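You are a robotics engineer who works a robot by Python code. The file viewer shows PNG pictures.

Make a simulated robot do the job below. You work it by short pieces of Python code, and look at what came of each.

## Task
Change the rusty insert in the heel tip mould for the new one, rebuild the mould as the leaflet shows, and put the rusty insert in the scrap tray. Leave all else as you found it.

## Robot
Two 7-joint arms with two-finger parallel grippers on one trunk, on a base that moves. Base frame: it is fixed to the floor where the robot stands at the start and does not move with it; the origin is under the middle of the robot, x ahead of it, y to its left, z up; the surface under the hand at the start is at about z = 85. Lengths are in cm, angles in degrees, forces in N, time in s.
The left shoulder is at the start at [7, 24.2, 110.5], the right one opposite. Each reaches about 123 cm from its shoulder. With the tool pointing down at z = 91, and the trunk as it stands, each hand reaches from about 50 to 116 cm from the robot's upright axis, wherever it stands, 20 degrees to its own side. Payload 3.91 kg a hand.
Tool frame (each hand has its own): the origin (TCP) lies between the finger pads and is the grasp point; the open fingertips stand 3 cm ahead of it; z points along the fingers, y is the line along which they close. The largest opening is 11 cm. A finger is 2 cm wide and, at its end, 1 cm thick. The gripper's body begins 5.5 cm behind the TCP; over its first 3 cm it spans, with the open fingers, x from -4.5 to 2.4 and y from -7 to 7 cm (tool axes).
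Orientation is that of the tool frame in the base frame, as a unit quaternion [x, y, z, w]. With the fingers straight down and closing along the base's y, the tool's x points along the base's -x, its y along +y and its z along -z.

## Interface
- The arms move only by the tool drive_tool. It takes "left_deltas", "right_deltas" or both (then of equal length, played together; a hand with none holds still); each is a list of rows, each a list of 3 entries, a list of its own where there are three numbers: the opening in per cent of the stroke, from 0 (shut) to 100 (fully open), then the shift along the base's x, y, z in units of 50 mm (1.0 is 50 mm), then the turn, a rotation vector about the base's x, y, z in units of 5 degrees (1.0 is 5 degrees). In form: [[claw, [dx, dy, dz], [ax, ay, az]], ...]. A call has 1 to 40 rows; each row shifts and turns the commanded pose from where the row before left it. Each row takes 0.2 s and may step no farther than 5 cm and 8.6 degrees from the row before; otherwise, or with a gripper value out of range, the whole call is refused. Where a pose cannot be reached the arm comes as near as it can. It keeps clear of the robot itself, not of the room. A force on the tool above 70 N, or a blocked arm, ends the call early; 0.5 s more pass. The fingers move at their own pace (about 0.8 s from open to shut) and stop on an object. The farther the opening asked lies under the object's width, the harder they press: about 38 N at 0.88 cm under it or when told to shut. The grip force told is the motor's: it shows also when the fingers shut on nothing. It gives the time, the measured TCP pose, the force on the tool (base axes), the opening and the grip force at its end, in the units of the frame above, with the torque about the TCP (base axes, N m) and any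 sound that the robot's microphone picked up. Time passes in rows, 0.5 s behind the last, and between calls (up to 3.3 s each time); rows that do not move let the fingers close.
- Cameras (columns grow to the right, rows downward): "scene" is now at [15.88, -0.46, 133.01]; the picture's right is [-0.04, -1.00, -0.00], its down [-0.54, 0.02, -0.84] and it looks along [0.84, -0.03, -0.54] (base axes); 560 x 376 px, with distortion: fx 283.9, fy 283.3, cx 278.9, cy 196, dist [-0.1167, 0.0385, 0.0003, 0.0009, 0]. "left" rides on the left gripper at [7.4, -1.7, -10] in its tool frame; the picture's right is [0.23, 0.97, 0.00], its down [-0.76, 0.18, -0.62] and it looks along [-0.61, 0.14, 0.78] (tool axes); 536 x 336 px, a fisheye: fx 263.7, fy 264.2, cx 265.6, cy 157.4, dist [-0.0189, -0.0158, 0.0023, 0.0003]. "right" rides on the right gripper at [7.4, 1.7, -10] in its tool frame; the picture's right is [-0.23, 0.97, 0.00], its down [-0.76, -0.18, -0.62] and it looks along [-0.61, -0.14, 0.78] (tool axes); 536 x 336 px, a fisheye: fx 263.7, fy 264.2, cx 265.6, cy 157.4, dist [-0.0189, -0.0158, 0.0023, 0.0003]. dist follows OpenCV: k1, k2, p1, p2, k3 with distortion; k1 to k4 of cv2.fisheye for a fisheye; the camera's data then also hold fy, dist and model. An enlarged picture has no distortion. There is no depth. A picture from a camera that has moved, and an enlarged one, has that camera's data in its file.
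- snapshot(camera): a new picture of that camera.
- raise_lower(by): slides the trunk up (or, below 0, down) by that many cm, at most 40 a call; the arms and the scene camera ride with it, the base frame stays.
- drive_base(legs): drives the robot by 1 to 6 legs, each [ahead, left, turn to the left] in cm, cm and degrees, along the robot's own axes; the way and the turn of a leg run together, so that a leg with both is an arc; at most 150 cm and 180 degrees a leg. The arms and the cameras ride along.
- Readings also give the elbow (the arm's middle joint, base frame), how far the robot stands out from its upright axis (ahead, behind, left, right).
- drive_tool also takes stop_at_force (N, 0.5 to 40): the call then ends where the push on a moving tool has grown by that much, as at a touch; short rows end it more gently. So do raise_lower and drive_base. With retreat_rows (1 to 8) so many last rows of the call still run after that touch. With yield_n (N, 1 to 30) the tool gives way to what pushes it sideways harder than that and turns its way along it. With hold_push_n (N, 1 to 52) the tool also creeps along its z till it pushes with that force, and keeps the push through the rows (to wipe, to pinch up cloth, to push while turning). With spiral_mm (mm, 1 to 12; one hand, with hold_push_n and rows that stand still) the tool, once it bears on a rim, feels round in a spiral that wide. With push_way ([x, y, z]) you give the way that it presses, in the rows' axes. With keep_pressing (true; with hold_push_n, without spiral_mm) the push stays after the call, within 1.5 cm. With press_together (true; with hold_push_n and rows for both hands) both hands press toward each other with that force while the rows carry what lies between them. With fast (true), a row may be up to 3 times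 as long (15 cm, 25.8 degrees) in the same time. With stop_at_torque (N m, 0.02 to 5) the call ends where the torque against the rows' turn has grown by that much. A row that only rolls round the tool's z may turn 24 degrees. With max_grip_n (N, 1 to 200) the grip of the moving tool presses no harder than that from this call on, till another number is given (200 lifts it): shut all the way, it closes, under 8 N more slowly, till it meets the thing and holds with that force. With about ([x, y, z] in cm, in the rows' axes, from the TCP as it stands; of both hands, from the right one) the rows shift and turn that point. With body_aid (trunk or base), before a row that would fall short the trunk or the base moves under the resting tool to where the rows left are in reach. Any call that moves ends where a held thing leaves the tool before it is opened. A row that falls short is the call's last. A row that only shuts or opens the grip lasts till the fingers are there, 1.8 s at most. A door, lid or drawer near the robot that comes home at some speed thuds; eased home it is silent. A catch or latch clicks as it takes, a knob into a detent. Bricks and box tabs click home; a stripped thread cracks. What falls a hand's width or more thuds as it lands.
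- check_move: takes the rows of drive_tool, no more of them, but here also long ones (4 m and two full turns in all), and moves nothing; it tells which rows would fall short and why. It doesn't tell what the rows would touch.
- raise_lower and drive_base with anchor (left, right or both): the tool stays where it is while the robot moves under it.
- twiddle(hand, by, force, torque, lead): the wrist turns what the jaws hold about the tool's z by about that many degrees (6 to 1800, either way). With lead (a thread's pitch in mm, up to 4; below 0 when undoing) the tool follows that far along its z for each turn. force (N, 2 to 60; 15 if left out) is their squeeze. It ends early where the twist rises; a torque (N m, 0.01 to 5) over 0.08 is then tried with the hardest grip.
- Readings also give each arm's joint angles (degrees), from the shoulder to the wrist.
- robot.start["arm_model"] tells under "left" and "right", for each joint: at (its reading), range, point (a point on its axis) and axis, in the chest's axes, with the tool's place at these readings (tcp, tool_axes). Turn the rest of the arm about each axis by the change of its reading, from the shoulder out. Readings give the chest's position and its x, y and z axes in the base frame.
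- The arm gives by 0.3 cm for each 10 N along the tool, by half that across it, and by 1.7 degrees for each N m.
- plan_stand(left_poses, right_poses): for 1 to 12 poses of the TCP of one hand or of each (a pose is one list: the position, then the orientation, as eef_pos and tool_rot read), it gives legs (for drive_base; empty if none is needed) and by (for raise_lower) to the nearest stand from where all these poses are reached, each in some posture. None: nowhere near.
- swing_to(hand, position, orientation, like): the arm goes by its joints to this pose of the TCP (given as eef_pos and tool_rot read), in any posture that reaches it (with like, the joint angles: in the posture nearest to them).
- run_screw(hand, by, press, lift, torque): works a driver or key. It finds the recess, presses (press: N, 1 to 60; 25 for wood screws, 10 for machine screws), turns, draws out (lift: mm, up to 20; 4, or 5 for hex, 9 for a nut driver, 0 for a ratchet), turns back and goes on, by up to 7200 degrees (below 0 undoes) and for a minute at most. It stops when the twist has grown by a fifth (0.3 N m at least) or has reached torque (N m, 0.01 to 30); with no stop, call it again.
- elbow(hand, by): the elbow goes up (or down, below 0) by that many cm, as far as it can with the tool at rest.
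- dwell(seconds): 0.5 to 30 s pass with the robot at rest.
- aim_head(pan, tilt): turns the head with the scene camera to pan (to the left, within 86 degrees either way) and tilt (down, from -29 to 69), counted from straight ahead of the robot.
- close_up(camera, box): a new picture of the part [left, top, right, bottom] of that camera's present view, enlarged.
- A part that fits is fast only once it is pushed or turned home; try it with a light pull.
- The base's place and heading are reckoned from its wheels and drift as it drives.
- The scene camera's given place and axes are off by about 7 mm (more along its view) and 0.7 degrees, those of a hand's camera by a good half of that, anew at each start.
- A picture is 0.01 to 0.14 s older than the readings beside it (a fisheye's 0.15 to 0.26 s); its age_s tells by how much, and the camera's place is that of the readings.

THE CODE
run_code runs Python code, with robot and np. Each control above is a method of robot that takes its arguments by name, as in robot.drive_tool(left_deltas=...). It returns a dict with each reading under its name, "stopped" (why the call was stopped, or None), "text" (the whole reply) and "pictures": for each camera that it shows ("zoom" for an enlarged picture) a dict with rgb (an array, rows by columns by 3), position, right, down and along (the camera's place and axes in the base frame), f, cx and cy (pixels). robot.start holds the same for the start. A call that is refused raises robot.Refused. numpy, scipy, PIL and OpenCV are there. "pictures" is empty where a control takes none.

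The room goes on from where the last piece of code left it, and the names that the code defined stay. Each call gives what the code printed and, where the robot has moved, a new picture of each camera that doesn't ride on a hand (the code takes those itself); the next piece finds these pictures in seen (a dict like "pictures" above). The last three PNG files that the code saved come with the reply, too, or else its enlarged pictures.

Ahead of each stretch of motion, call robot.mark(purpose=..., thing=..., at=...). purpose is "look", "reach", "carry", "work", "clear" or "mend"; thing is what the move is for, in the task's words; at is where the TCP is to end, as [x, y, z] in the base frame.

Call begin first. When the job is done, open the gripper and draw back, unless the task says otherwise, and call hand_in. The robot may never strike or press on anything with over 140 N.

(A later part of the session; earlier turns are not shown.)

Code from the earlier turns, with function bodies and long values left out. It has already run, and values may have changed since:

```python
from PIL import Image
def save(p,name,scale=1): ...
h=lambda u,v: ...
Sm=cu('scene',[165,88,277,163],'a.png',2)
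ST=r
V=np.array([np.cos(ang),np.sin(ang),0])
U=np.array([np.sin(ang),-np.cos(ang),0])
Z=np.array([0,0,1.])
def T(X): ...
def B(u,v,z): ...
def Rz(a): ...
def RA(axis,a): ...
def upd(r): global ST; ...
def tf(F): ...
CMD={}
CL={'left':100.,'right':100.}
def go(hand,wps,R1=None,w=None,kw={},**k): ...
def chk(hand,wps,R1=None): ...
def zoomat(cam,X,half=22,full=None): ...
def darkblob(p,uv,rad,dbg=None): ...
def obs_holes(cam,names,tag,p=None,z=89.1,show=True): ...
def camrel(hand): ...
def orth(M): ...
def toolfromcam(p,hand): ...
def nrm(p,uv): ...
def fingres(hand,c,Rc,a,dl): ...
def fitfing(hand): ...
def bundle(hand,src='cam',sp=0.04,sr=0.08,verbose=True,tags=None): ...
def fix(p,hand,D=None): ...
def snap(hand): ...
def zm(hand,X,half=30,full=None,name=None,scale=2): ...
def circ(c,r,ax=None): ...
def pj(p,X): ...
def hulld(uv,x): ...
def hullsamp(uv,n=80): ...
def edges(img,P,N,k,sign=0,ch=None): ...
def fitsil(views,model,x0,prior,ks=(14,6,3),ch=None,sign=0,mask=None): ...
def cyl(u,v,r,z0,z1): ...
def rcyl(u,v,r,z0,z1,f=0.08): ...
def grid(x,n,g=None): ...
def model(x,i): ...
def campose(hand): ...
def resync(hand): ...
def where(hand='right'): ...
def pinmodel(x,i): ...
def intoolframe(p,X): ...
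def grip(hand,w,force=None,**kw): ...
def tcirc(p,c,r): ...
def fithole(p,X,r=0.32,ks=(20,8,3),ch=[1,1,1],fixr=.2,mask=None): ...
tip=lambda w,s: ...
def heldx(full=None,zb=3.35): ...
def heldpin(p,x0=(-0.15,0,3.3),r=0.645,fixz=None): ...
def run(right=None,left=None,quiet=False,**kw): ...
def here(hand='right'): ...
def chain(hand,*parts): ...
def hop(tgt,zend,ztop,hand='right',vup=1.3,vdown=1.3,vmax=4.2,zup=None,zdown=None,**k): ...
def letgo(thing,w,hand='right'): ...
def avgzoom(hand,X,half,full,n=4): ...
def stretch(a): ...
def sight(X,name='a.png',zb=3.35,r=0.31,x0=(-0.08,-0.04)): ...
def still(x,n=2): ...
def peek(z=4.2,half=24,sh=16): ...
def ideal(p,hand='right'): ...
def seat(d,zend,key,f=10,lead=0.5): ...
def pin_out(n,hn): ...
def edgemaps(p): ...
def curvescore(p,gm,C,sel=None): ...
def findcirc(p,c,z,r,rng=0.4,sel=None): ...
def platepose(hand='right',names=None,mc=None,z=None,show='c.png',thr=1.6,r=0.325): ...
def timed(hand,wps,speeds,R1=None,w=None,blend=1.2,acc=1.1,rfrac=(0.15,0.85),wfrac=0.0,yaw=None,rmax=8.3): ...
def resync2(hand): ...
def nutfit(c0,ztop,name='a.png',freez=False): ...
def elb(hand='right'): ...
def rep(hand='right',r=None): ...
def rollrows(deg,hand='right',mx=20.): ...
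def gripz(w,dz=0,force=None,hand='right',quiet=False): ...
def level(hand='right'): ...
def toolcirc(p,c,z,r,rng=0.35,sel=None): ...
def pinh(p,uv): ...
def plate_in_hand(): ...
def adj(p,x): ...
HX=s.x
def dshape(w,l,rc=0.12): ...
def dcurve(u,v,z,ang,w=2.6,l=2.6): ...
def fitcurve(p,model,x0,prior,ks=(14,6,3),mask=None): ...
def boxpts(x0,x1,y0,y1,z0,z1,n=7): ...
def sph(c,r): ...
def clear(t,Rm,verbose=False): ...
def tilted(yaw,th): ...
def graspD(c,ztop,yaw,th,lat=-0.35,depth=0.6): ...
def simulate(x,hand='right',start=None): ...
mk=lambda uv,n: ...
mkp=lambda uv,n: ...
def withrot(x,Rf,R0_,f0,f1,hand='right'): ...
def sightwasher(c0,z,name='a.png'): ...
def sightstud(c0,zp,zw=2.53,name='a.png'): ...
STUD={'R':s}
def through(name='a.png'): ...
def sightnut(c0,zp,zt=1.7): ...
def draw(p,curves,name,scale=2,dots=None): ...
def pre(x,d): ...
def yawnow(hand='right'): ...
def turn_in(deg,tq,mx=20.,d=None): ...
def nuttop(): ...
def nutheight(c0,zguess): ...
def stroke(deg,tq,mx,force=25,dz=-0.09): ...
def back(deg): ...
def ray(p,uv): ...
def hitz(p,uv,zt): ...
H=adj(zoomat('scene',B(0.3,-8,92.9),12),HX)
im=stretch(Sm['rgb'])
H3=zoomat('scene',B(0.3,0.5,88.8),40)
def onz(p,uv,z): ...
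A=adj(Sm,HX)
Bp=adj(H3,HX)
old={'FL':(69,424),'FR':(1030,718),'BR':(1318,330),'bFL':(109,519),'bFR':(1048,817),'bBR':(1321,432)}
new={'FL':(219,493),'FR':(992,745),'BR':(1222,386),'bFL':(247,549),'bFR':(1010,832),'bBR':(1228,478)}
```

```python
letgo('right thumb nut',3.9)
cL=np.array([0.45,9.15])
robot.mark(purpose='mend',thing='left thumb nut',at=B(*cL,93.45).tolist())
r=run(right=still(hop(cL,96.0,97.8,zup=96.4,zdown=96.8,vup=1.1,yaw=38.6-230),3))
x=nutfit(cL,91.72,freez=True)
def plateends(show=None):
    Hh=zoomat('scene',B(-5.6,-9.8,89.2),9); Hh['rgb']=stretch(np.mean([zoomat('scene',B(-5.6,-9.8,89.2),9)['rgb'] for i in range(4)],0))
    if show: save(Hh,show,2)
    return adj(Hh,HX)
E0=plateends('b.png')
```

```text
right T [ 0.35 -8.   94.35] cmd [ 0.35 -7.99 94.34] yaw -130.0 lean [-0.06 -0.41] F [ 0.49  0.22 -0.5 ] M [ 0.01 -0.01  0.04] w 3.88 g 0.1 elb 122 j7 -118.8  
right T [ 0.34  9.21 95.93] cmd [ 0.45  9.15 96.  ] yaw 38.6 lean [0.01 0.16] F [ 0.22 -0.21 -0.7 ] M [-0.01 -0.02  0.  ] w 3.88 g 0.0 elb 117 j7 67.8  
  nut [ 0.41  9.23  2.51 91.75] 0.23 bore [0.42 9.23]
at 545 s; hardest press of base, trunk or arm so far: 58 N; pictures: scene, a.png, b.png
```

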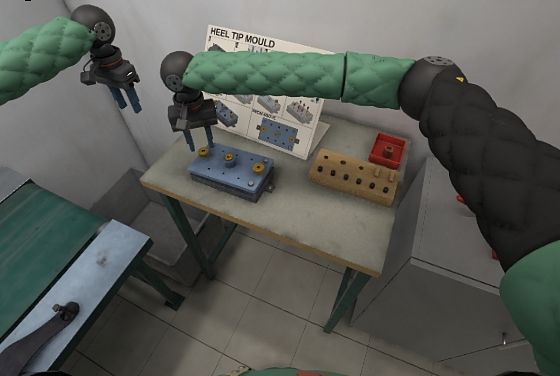

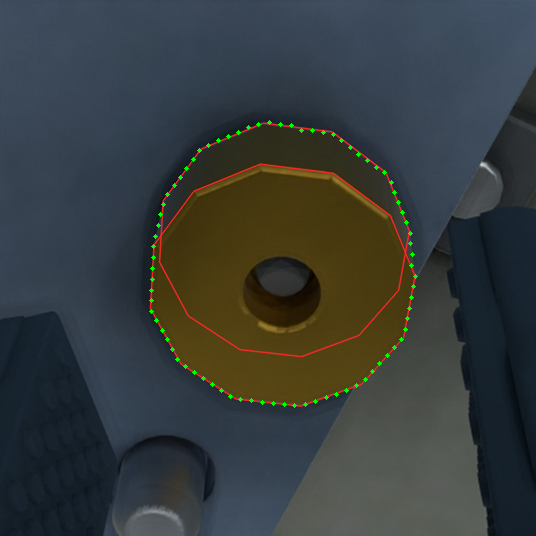

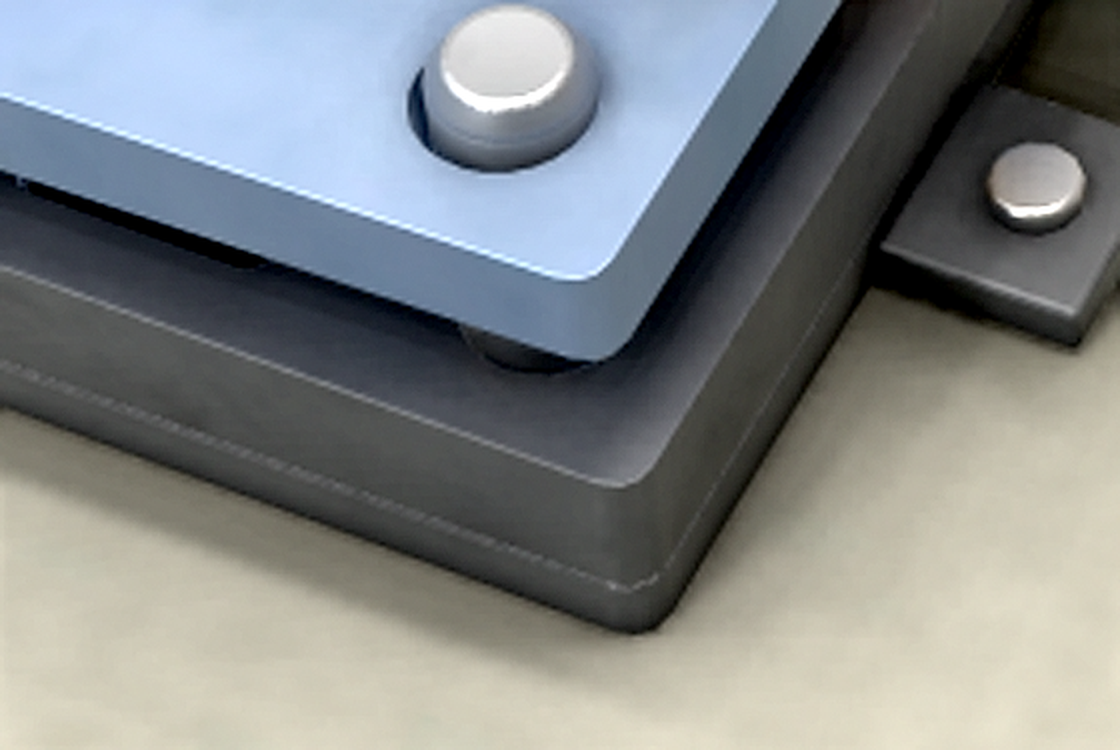

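```python
cL=np.array([0.45,9.17])
r=run(right=timed('right',[B(*cL,94.6),B(*cL,93.45)],[1.0,1.0],yaw=8.9,rfrac=(0.0,0.55),blend=0.3))
r=gripz(0,force=35)
r=run(right=still(pre(rollrows(210,mx=15),0.06*Z),1))
E1=plateends('b.png')
```

```text
right T [ 0.5   9.07 93.32] cmd [ 0.45  9.17 93.45] yaw 47.5 lean [-0.09  0.4 ] F [0.49 0.22 0.1 ] M [ 0.04 -0.01 -0.03] w 3.88 g 0.0 elb 116 j7 58.6  
right T [ 0.41  9.24 93.34] cmd [ 0.45  9.17 93.45] yaw 47.5 lean [-0.17  0.32] F [-0.41 -0.72 -0.3 ] M [-0.04  0.01  0.02] w 2.81 g 37.8 elb 116 j7 58.6  
right T [ 0.31  9.14 93.55] cmd [ 0.45  9.17 93.51] yaw -102.4 lean [ 0.14 -0.46] F [-2.78  0.86  2.7 ] M [-0.08  0.26 -0.07] w 2.68 g 38.0 elb 122 j7 -150.5
at 551 s; hardest press of base, trunk or arm so far: 58 N; pictures: scene, b.png
```

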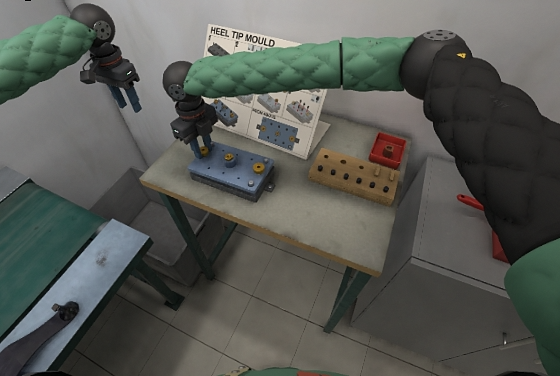

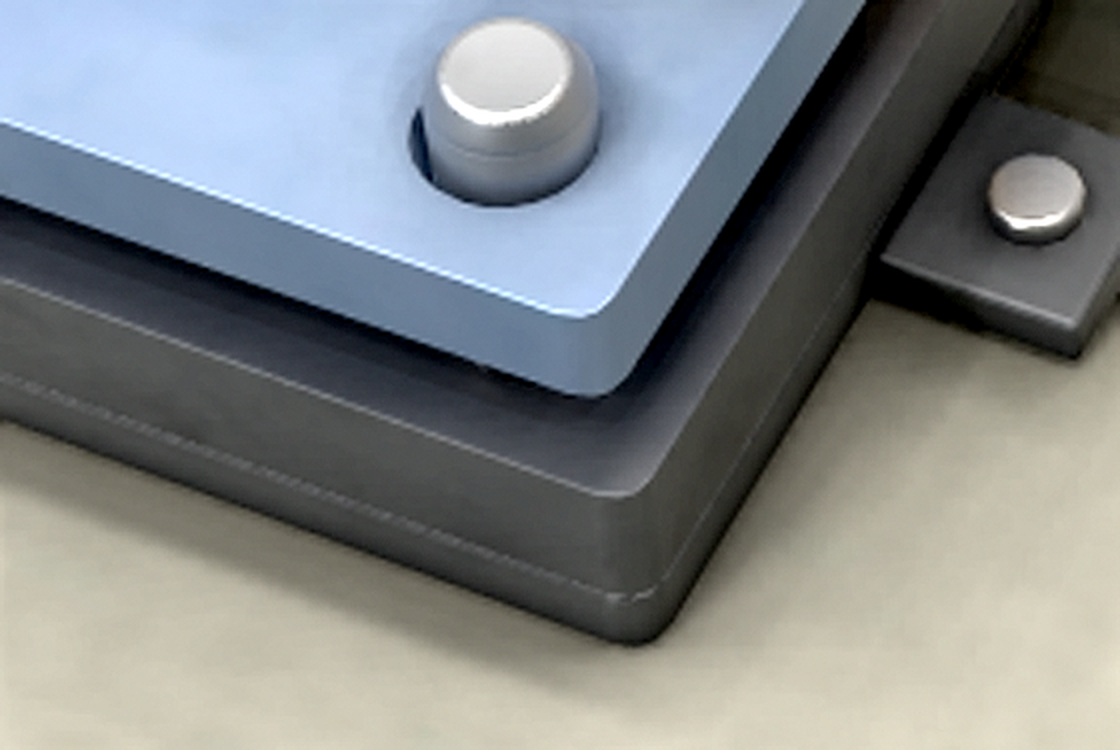

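```python
back(-240)
p0,R0_=CMD['right']; d=-0.02*U
run(right=([[CL['right'],(d/5).tolist(),[0,0,0]],[0,[0,0,0],[0,0,0]]],(p0+d,R0_),0.),max_grip_n=25,quiet=True)
r=run(right=still(pre(rollrows(240,mx=18),0.08*Z),1))
E2=plateends('b.png')
H4=zoomat('scene',B(0.3,0.5,88.8),40); H4['rgb']=stretch(np.mean([zoomat('scene',B(0.3,0.5,88.8),40)['rgb'] for i in range(5)],0))
Image.fromarray(np.clip(H4['rgb'],0,255).astype(np.uint8)).resize((1400,940),Image.BICUBIC).save('a.png')
```

```text
right T [ 0.48  9.13 93.48] cmd [ 0.43  9.17 93.59] yaw -102.6 lean [ 0.04 -0.41] F [-4.89  0.25 -0.5 ] M [-0.02  0.04 -0.02] w 2.88 g 20.5 elb 122 j7 -150.5
at 559 s; hardest press of base, trunk or arm so far: 58 N; pictures: scene, b.png, a.png
```

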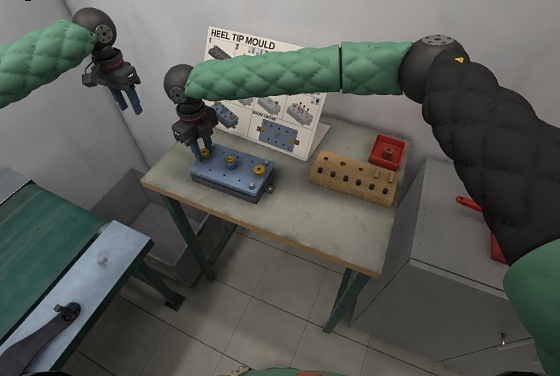

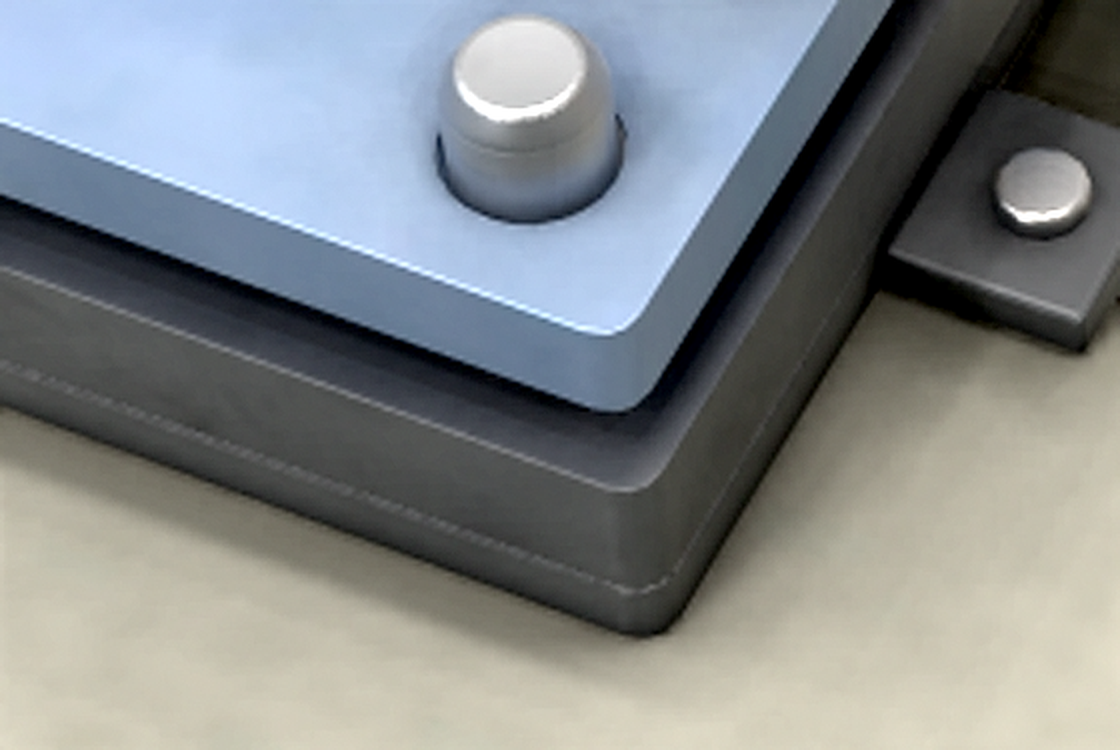

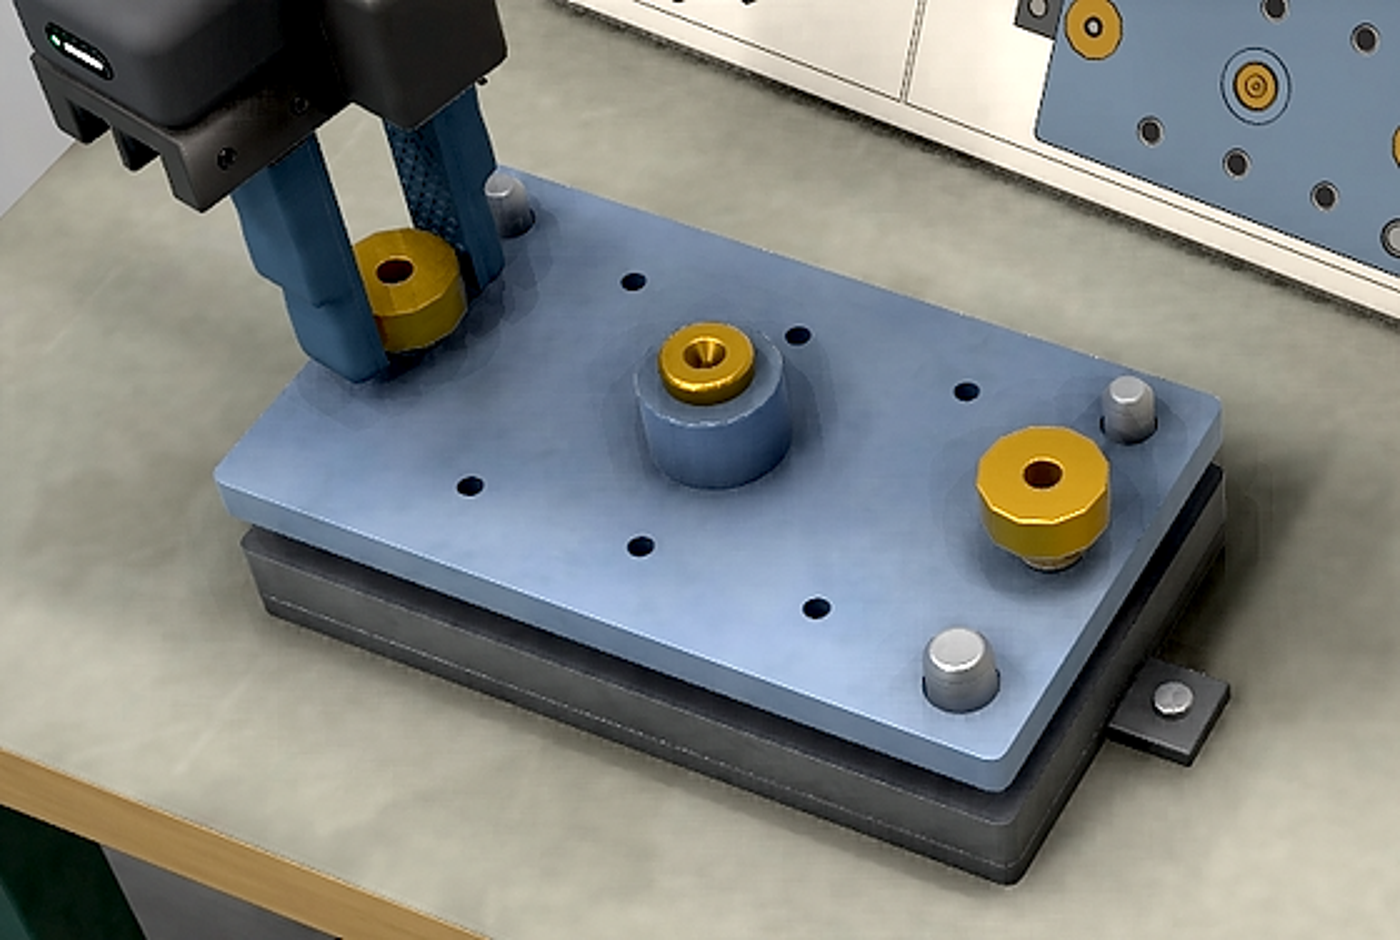

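```python
Bp=adj(H4,HX)
new={'FL':(215,474),'FR':(1001,760),'BR':(1221,402),'bFL':(241,541),'bFR':(1010,823),'bBR':(1224,471)}
for k in ('FL','FR','BR'):
    b0=onz(A,np.array(old['b'+k])/2.5,87.6); b1=onz(Bp,np.array(new['b'+k])/2.5,87.6)
    p0=onz(A,np.array(old[k])/2.5,89.83)
    tg=p0[:2]+(b1-b0)[:2]; zs=np.arange(88.5,91.5,0.01); e=[np.linalg.norm(onz(Bp,np.array(new[k])/2.5,z)[:2]-tg) for z in zs]
    print(k,'base',b0,b1,'plate',p0,'new z',zs[np.argmin(e)],min(e))
print('px/cm',2*(pj(E2,B(-5.6,-9.8,89))-pj(E2,B(-5.6,-9.8,90))))
Hh=zoomat('scene',B(-5.5,10.6,89.0),9); Hh['rgb']=stretch(np.mean([zoomat('scene',B(-5.5,10.6,89.0),9)['rgb'] for i in range(4)],0)); save(Hh,'a.png',2); EL=adj(Hh,HX)
print('px/cm',2*(pj(EL,B(-5.5,10.6,89))-pj(EL,B(-5.5,10.6,90))))
```

```text
FL base [-5.52 10.6  87.6 ] [-5.44 10.72 87.6 ] plate [-5.52 10.66 89.83] new z 89.92000000000073 0.03211307842383249
FR base [-5.68 -9.95 87.6 ] [-5.62 -9.92 87.6 ] plate [-5.6  -9.8  89.83] new z 89.72000000000062 0.04794261758869486
BR base [ 6.06 -9.93 87.6 ] [ 6.01 -9.94 87.6 ] plate [ 6.27 -9.85 89.83] new z 89.77000000000065 0.048101169445618895
px/cm [ 7.76 67.16]
px/cm [26.75 69.71]
at 559 s; hardest press of base, trunk or arm so far: 58 N; pictures: a.png
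```

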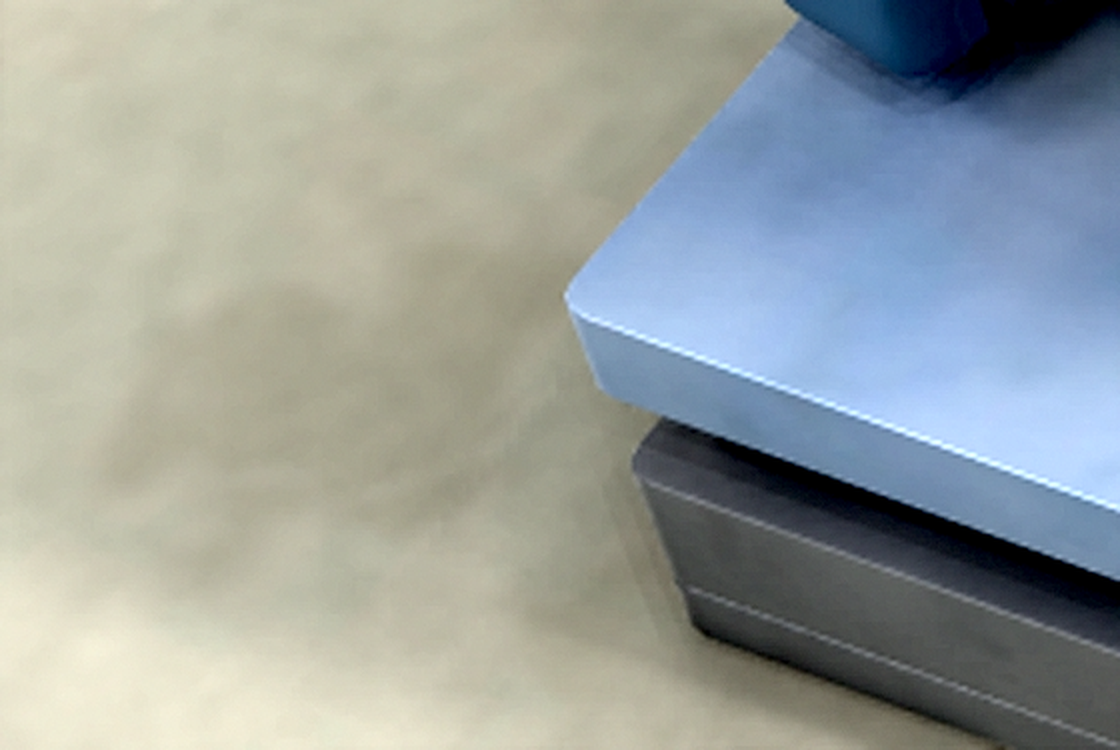

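```python
r=run(right=pre(rollrows(-55,mx=14),-0.02*Z))
letgo('left thumb nut',3.9)
robot.mark(purpose='reach',thing='right thumb nut',at=B(*STUD['R'],94.0).tolist())
r=run(right=still(hop(STUD['R'],96.4,97.7,zup=96.2,zdown=96.8,vup=1.1,yaw=235-202.5),3))
x=nutfit(STUD['R'],92.3,freez=True)
E3=plateends('b.png')
```

```text
right T [ 0.51  9.11 93.46] cmd [ 0.43  9.17 93.57] yaw -157.3 lean [-0.25 -0.45] F [-2.13  3.7  -1.8 ] M [ 0.09 -0.03  0.06] w 2.88 g 20.3 elb 120 j7 -96.2  
right T [ 0.54  9.18 93.52] cmd [ 0.43  9.17 93.57] yaw -157.2 lean [-0.25 -0.45] F [0.49 0.08 0.1 ] M [ 0.02  0.01 -0.01] w 3.86 g 0.0 elb 120 j7 -96.4  
right T [ 0.31 -8.06 96.41] cmd [ 0.37 -7.97 96.4 ] yaw -125.0 lean [ 0.14 -0.56] F [ 0.06  0.35 -0.5 ] M [-0.01  0.02  0.  ] w 3.86 g 0.0 elb 123 j7 -123.7  
  nut [ 0.33 -7.91  5.97 92.31] 0.25 bore [ 0.35 -7.91]
at 566 s; hardest press of base, trunk or arm so far: 58 N; pictures: scene, a.png, b.png
```

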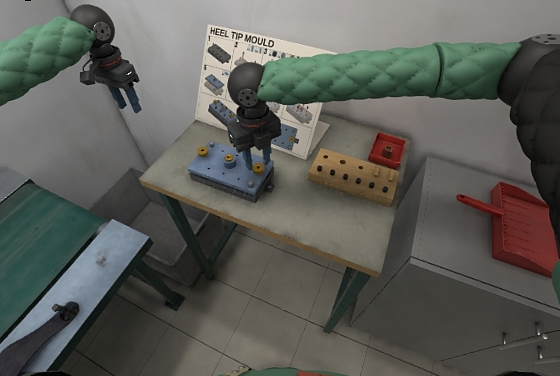

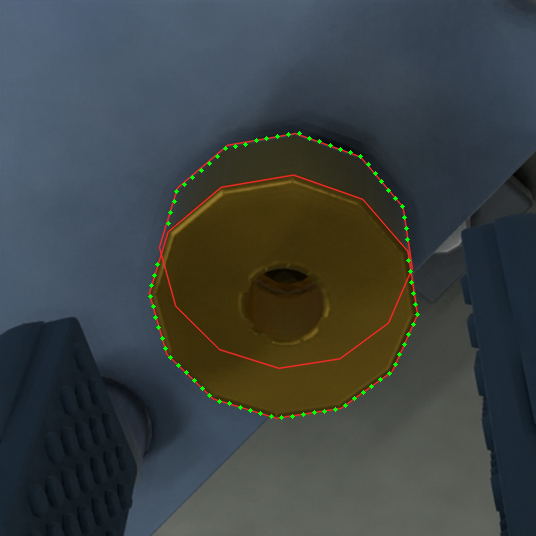

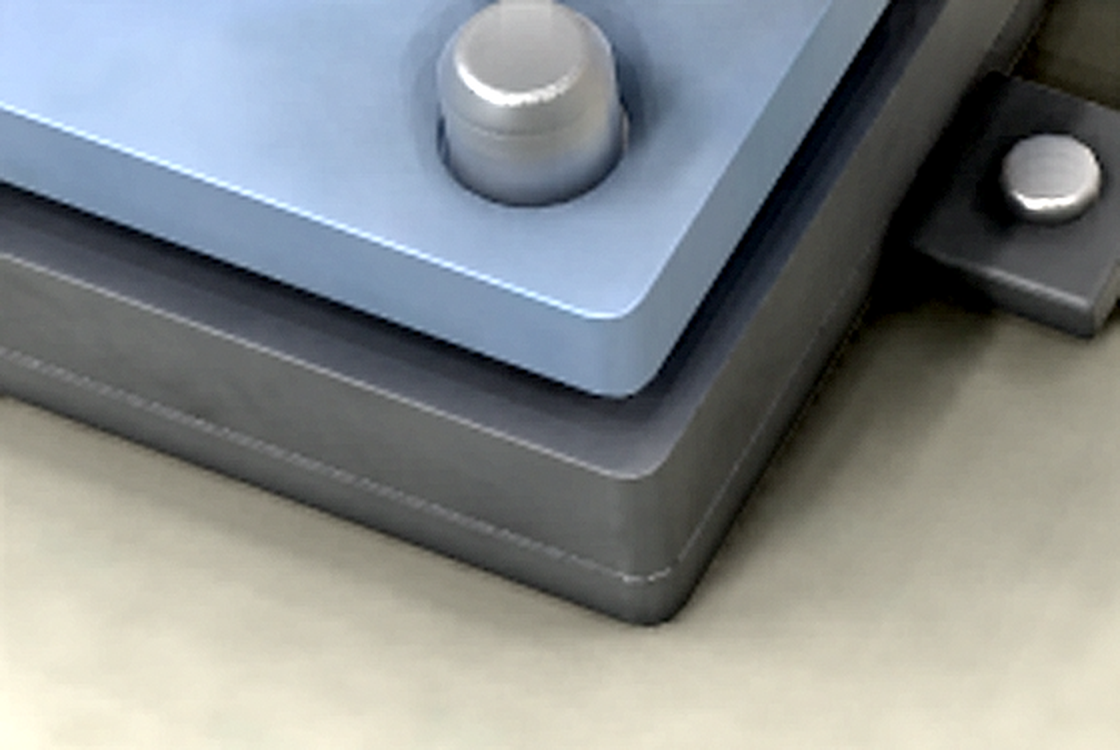

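```python
cR=np.array([0.36,-7.94])
r=run(right=timed('right',[B(*cR,95.2),B(*cR,94.02)],[0.9,0.9],yaw=26,rfrac=(0.0,0.6),blend=0.3))
r=gripz(0,force=22)
robot.mark(purpose='work',thing='right thumb nut',at=B(*cR,93.5).tolist())
r=turn_in(-300,0.3,mx=15,d=-0.18*Z)
p=peek(z=2.5,half=50,sh=14)
```

```text
right T [ 0.44 -7.97 93.97] cmd [ 0.36 -7.94 94.02] yaw -99.4 lean [ 0.1  -0.56] F [ 0.64 -0.06  0.1 ] M [0.03 0.   0.04] w 3.86 g 0.1 elb 122 j7 -149.7  
right T [ 0.39 -7.97 93.97] cmd [ 0.36 -7.94 94.02] yaw -99.1 lean [ 0.31 -0.67] F [-1.84 -0.04  1.5 ] M [ 0.02 -0.02  0.03] w 2.83 g 21.5 elb 122 j7 -149.5  
right T [ 0.43 -8.09 93.9 ] cmd [ 0.36 -7.94 93.84] yaw -39.2 lean [0.23 0.01] F [ 0.87 -4.58  0.9 ] M [ 0.05 -0.02  0.03] w 2.75 g 22.2 elb 109 j7 146.5
at 573 s; hardest press of base, trunk or arm so far: 58 N; pictures: scene, a.png, b.png
```

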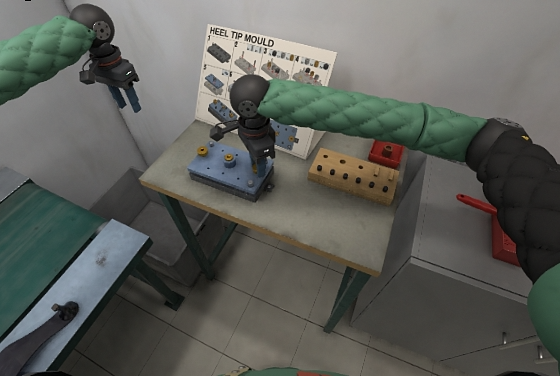

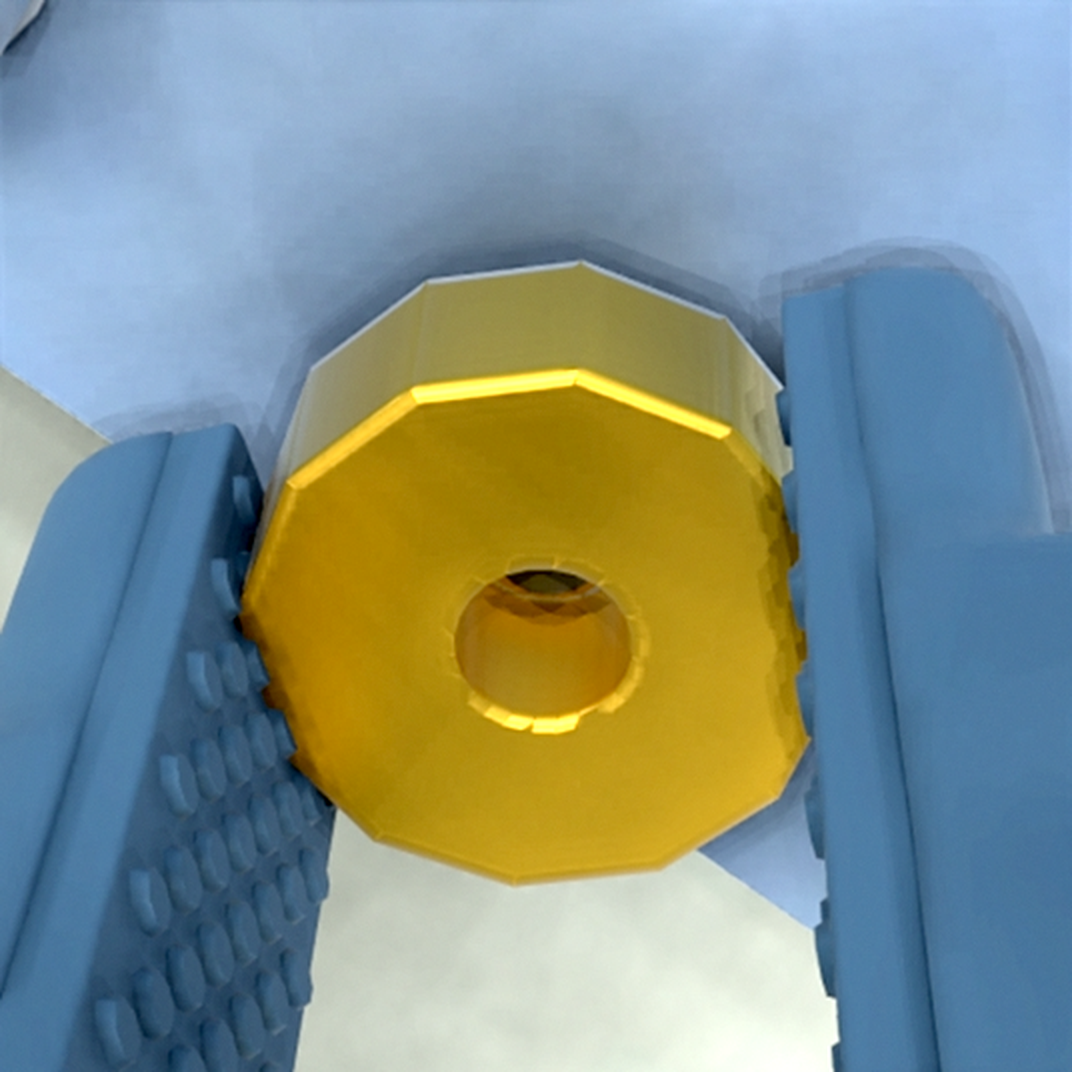

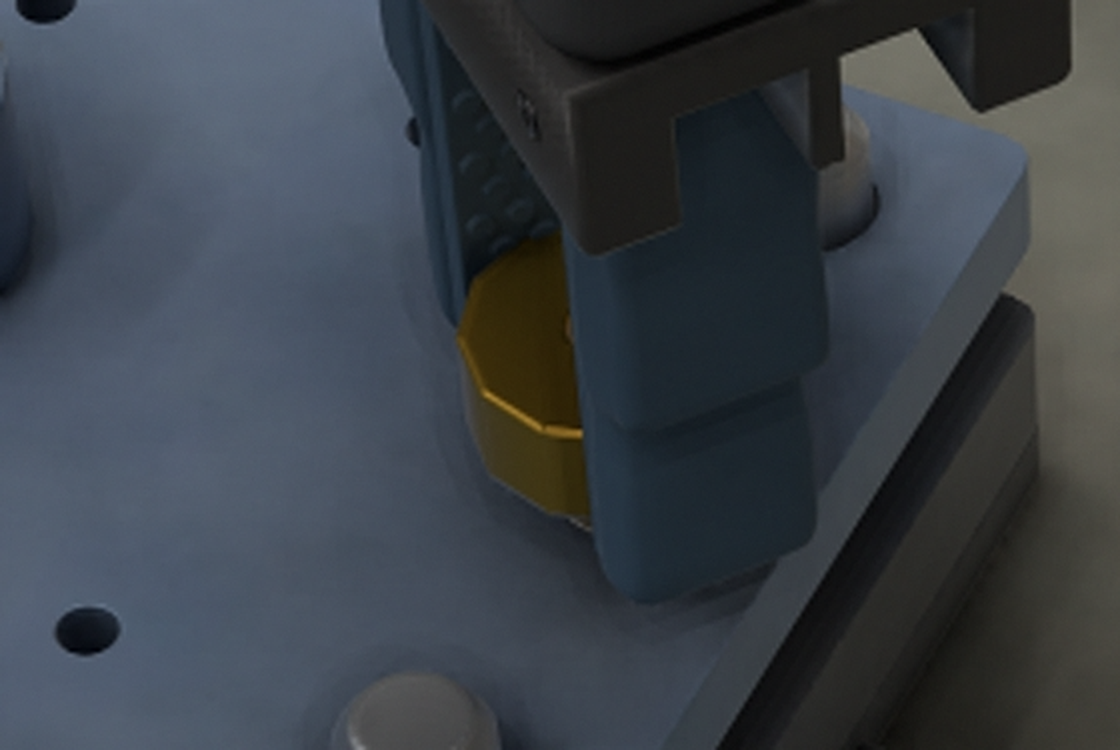

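```python
def stroke2(deg,tq,mx,force=22,d=(0,0,-0.09)):
    p0,R0_=CMD['right']; d=d[0]*U+d[1]*V+d[2]*Z
    run(right=([[CL['right'],(d/5).tolist(),[0,0,0]],[0,[0,0,0],[0,0,0]]],(p0+d,R0_),0.),max_grip_n=force,quiet=True)
    return turn_in(deg,tq,mx=mx)
for i in range(3):
    back(300)
    r=stroke2(-300,0.3,20,d=(0.0,-0.04 if i==0 else 0,-0.10))
    if r['stopped'] or ST['right_elbow'][2]<105: break
p=peek(z=2.5,half=50,sh=14)
```

```text
right T [ 0.44 -7.95 93.76] cmd [ 0.36 -7.98 93.74] yaw -39.0 lean [0.46 0.03] F [ 0.39 -1.62 -0.1 ] M [-0.11  0.12  0.08] w 2.89 g 21.1 elb 108 j7 146.4  
right T [ 0.34 -8.02 93.57] cmd [ 0.36 -7.98 93.64] yaw -38.9 lean [ 0.24 -0.1 ] F [-0.97 -1.01  0.3 ] M [ 0.02 -0.01  0.01] w 2.85 g 21.6 elb 108 j7 146.4  
right T [ 0.33 -8.08 93.47] cmd [ 0.36 -7.98 93.54] yaw -39.0 lean [0.34 0.02] F [-0.68 -1.29 -0.5 ] M [-0.01 -0.    0.05] w 2.72 g 22.1 elb 108 j7 146.3
at 603 s; hardest press of base, trunk or arm so far: 58 N; pictures: scene, a.png, b.png
```

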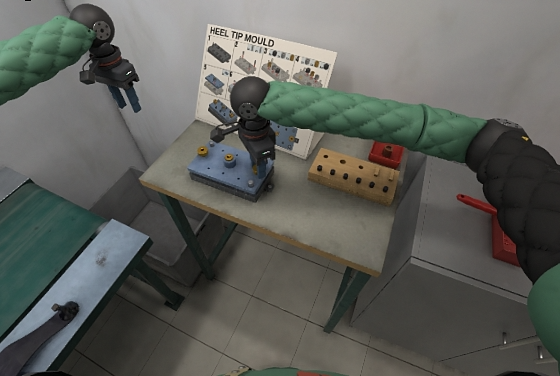

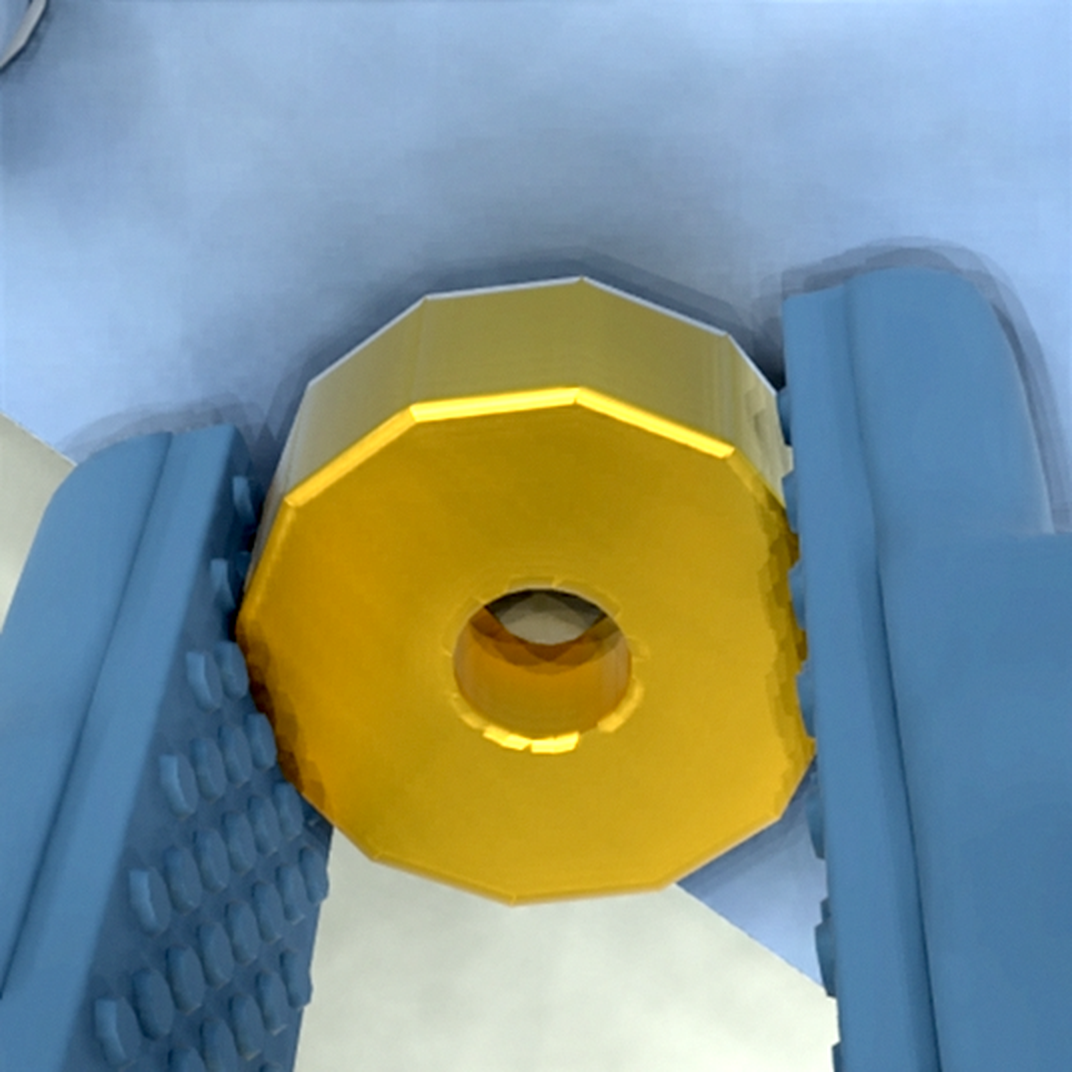

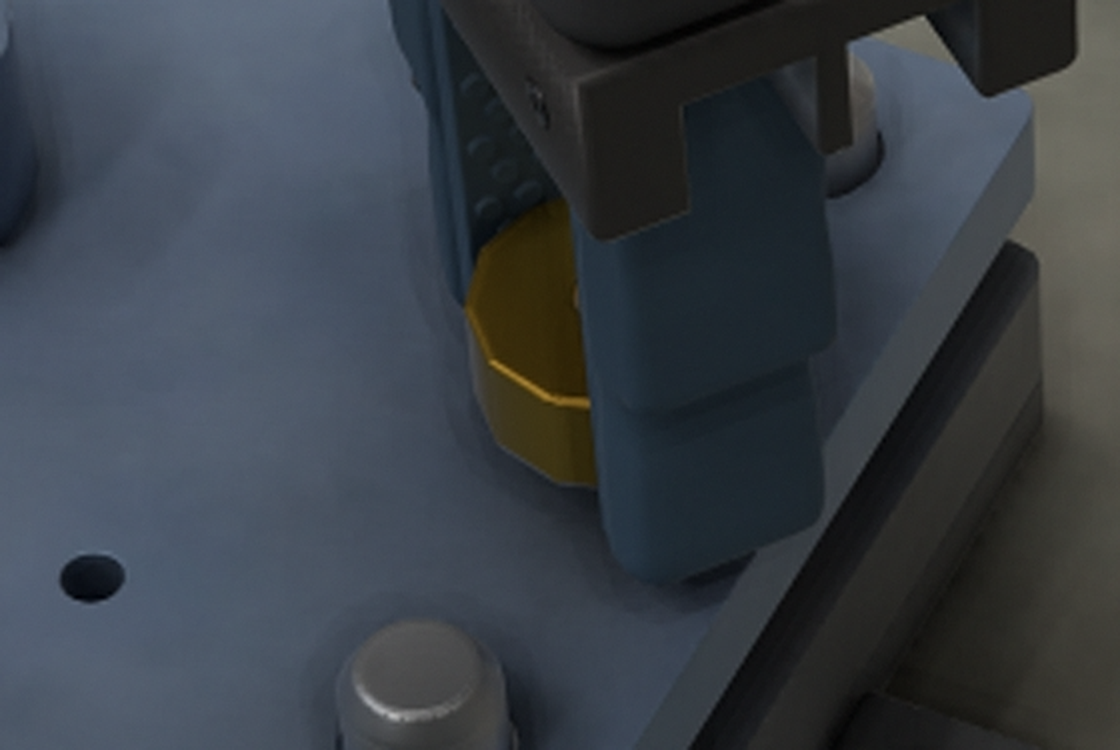

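```python
back(300)
r=stroke2(-300,0.4,8,force=35,d=(0.0,0,-0.05))
print(r['stopped'])
E4=plateends('b.png')
Hh=zoomat('scene',B(-5.5,10.6,89.0),9); Hh['rgb']=stretch(np.mean([zoomat('scene',B(-5.5,10.6,89.0),9)['rgb'] for i in range(4)],0)); save(Hh,'a.png',2)
```

```text
right T [ 0.29 -8.   93.29] cmd [ 0.36 -7.98 93.49] yaw -38.4 lean [0.68 0.16] F [ 0.88 -1.68  0.2 ] M [ 0.04 -0.03  0.24] w 2.87 g 38.4 elb 109 j7 146.1  
None
at 617 s; hardest press of base, trunk or arm so far: 58 N; pictures: scene, b.png, a.png
```

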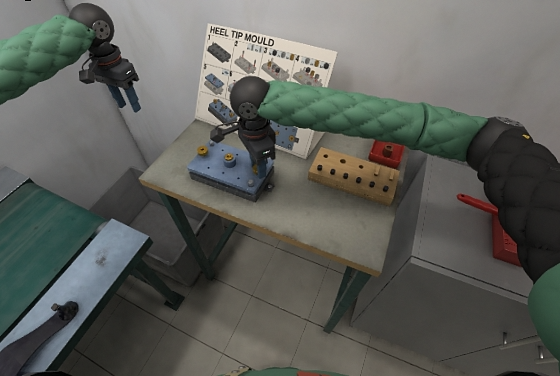

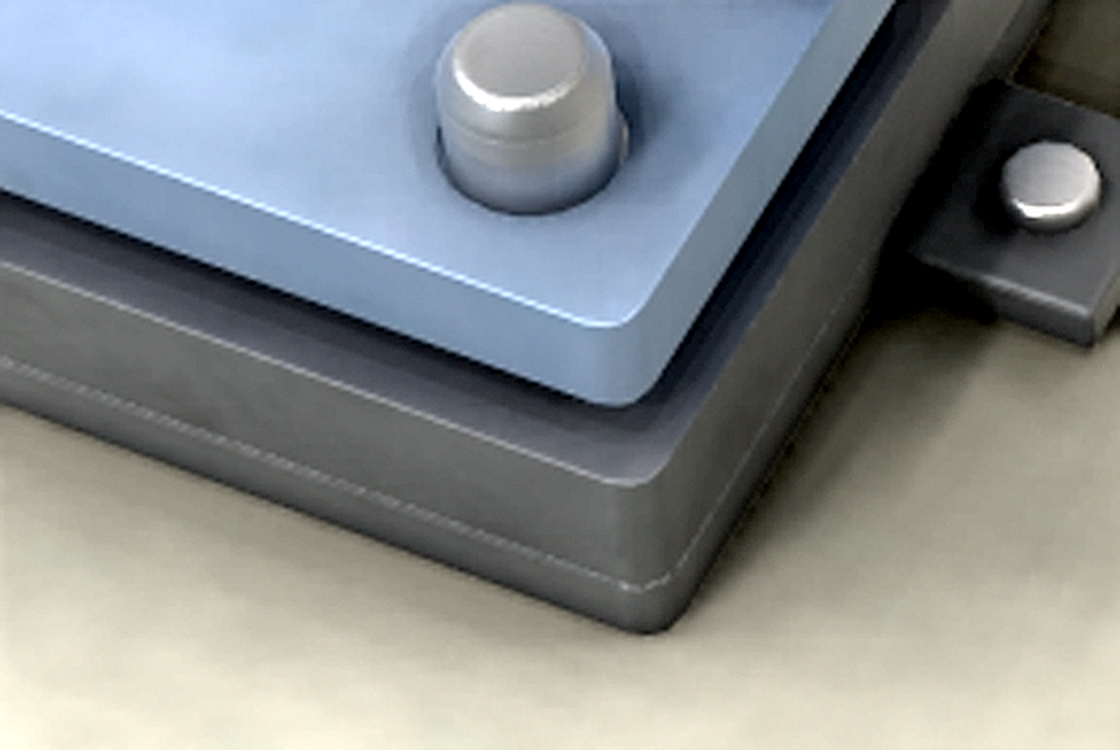

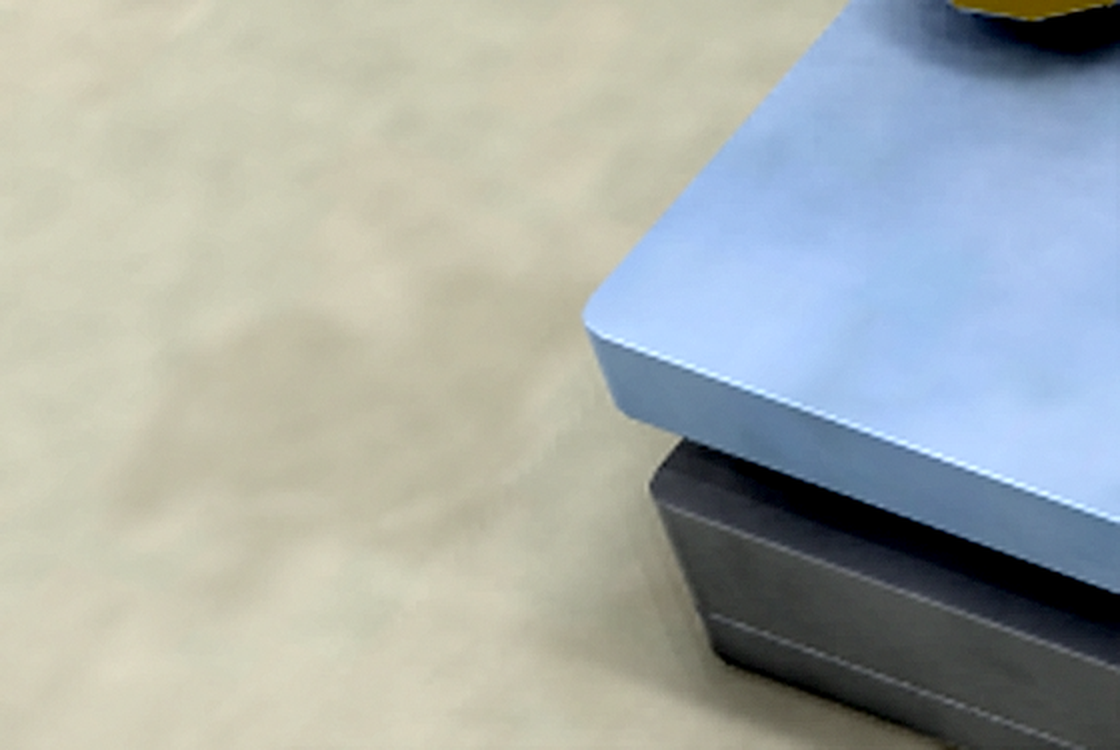

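```python
p=peek(z=2.5,half=50,sh=14)
back(150)
r=stroke2(-150,0.42,7,force=35,d=(0.0,0,0.0))
print(r['stopped'])
```

```text
right T [ 0.37 -8.   93.55] cmd [ 0.36 -7.98 93.49] yaw 58.1 lean [-0.43  0.19] F [-0.11  1.77  1.9 ] M [ 0.04 -0.02  0.09] w 2.73 g 37.7 elb 114 j7 51.0 stopped in row 11 (right hand): the torque grew by the amount asked; the commanded pose is 
stopped in row 11 (right hand): the torque grew by the amount asked; the commanded pose is now the measured one
at 625 s; hardest press of base, trunk or arm so far: 58 N; pictures: scene, a.png, b.png
```

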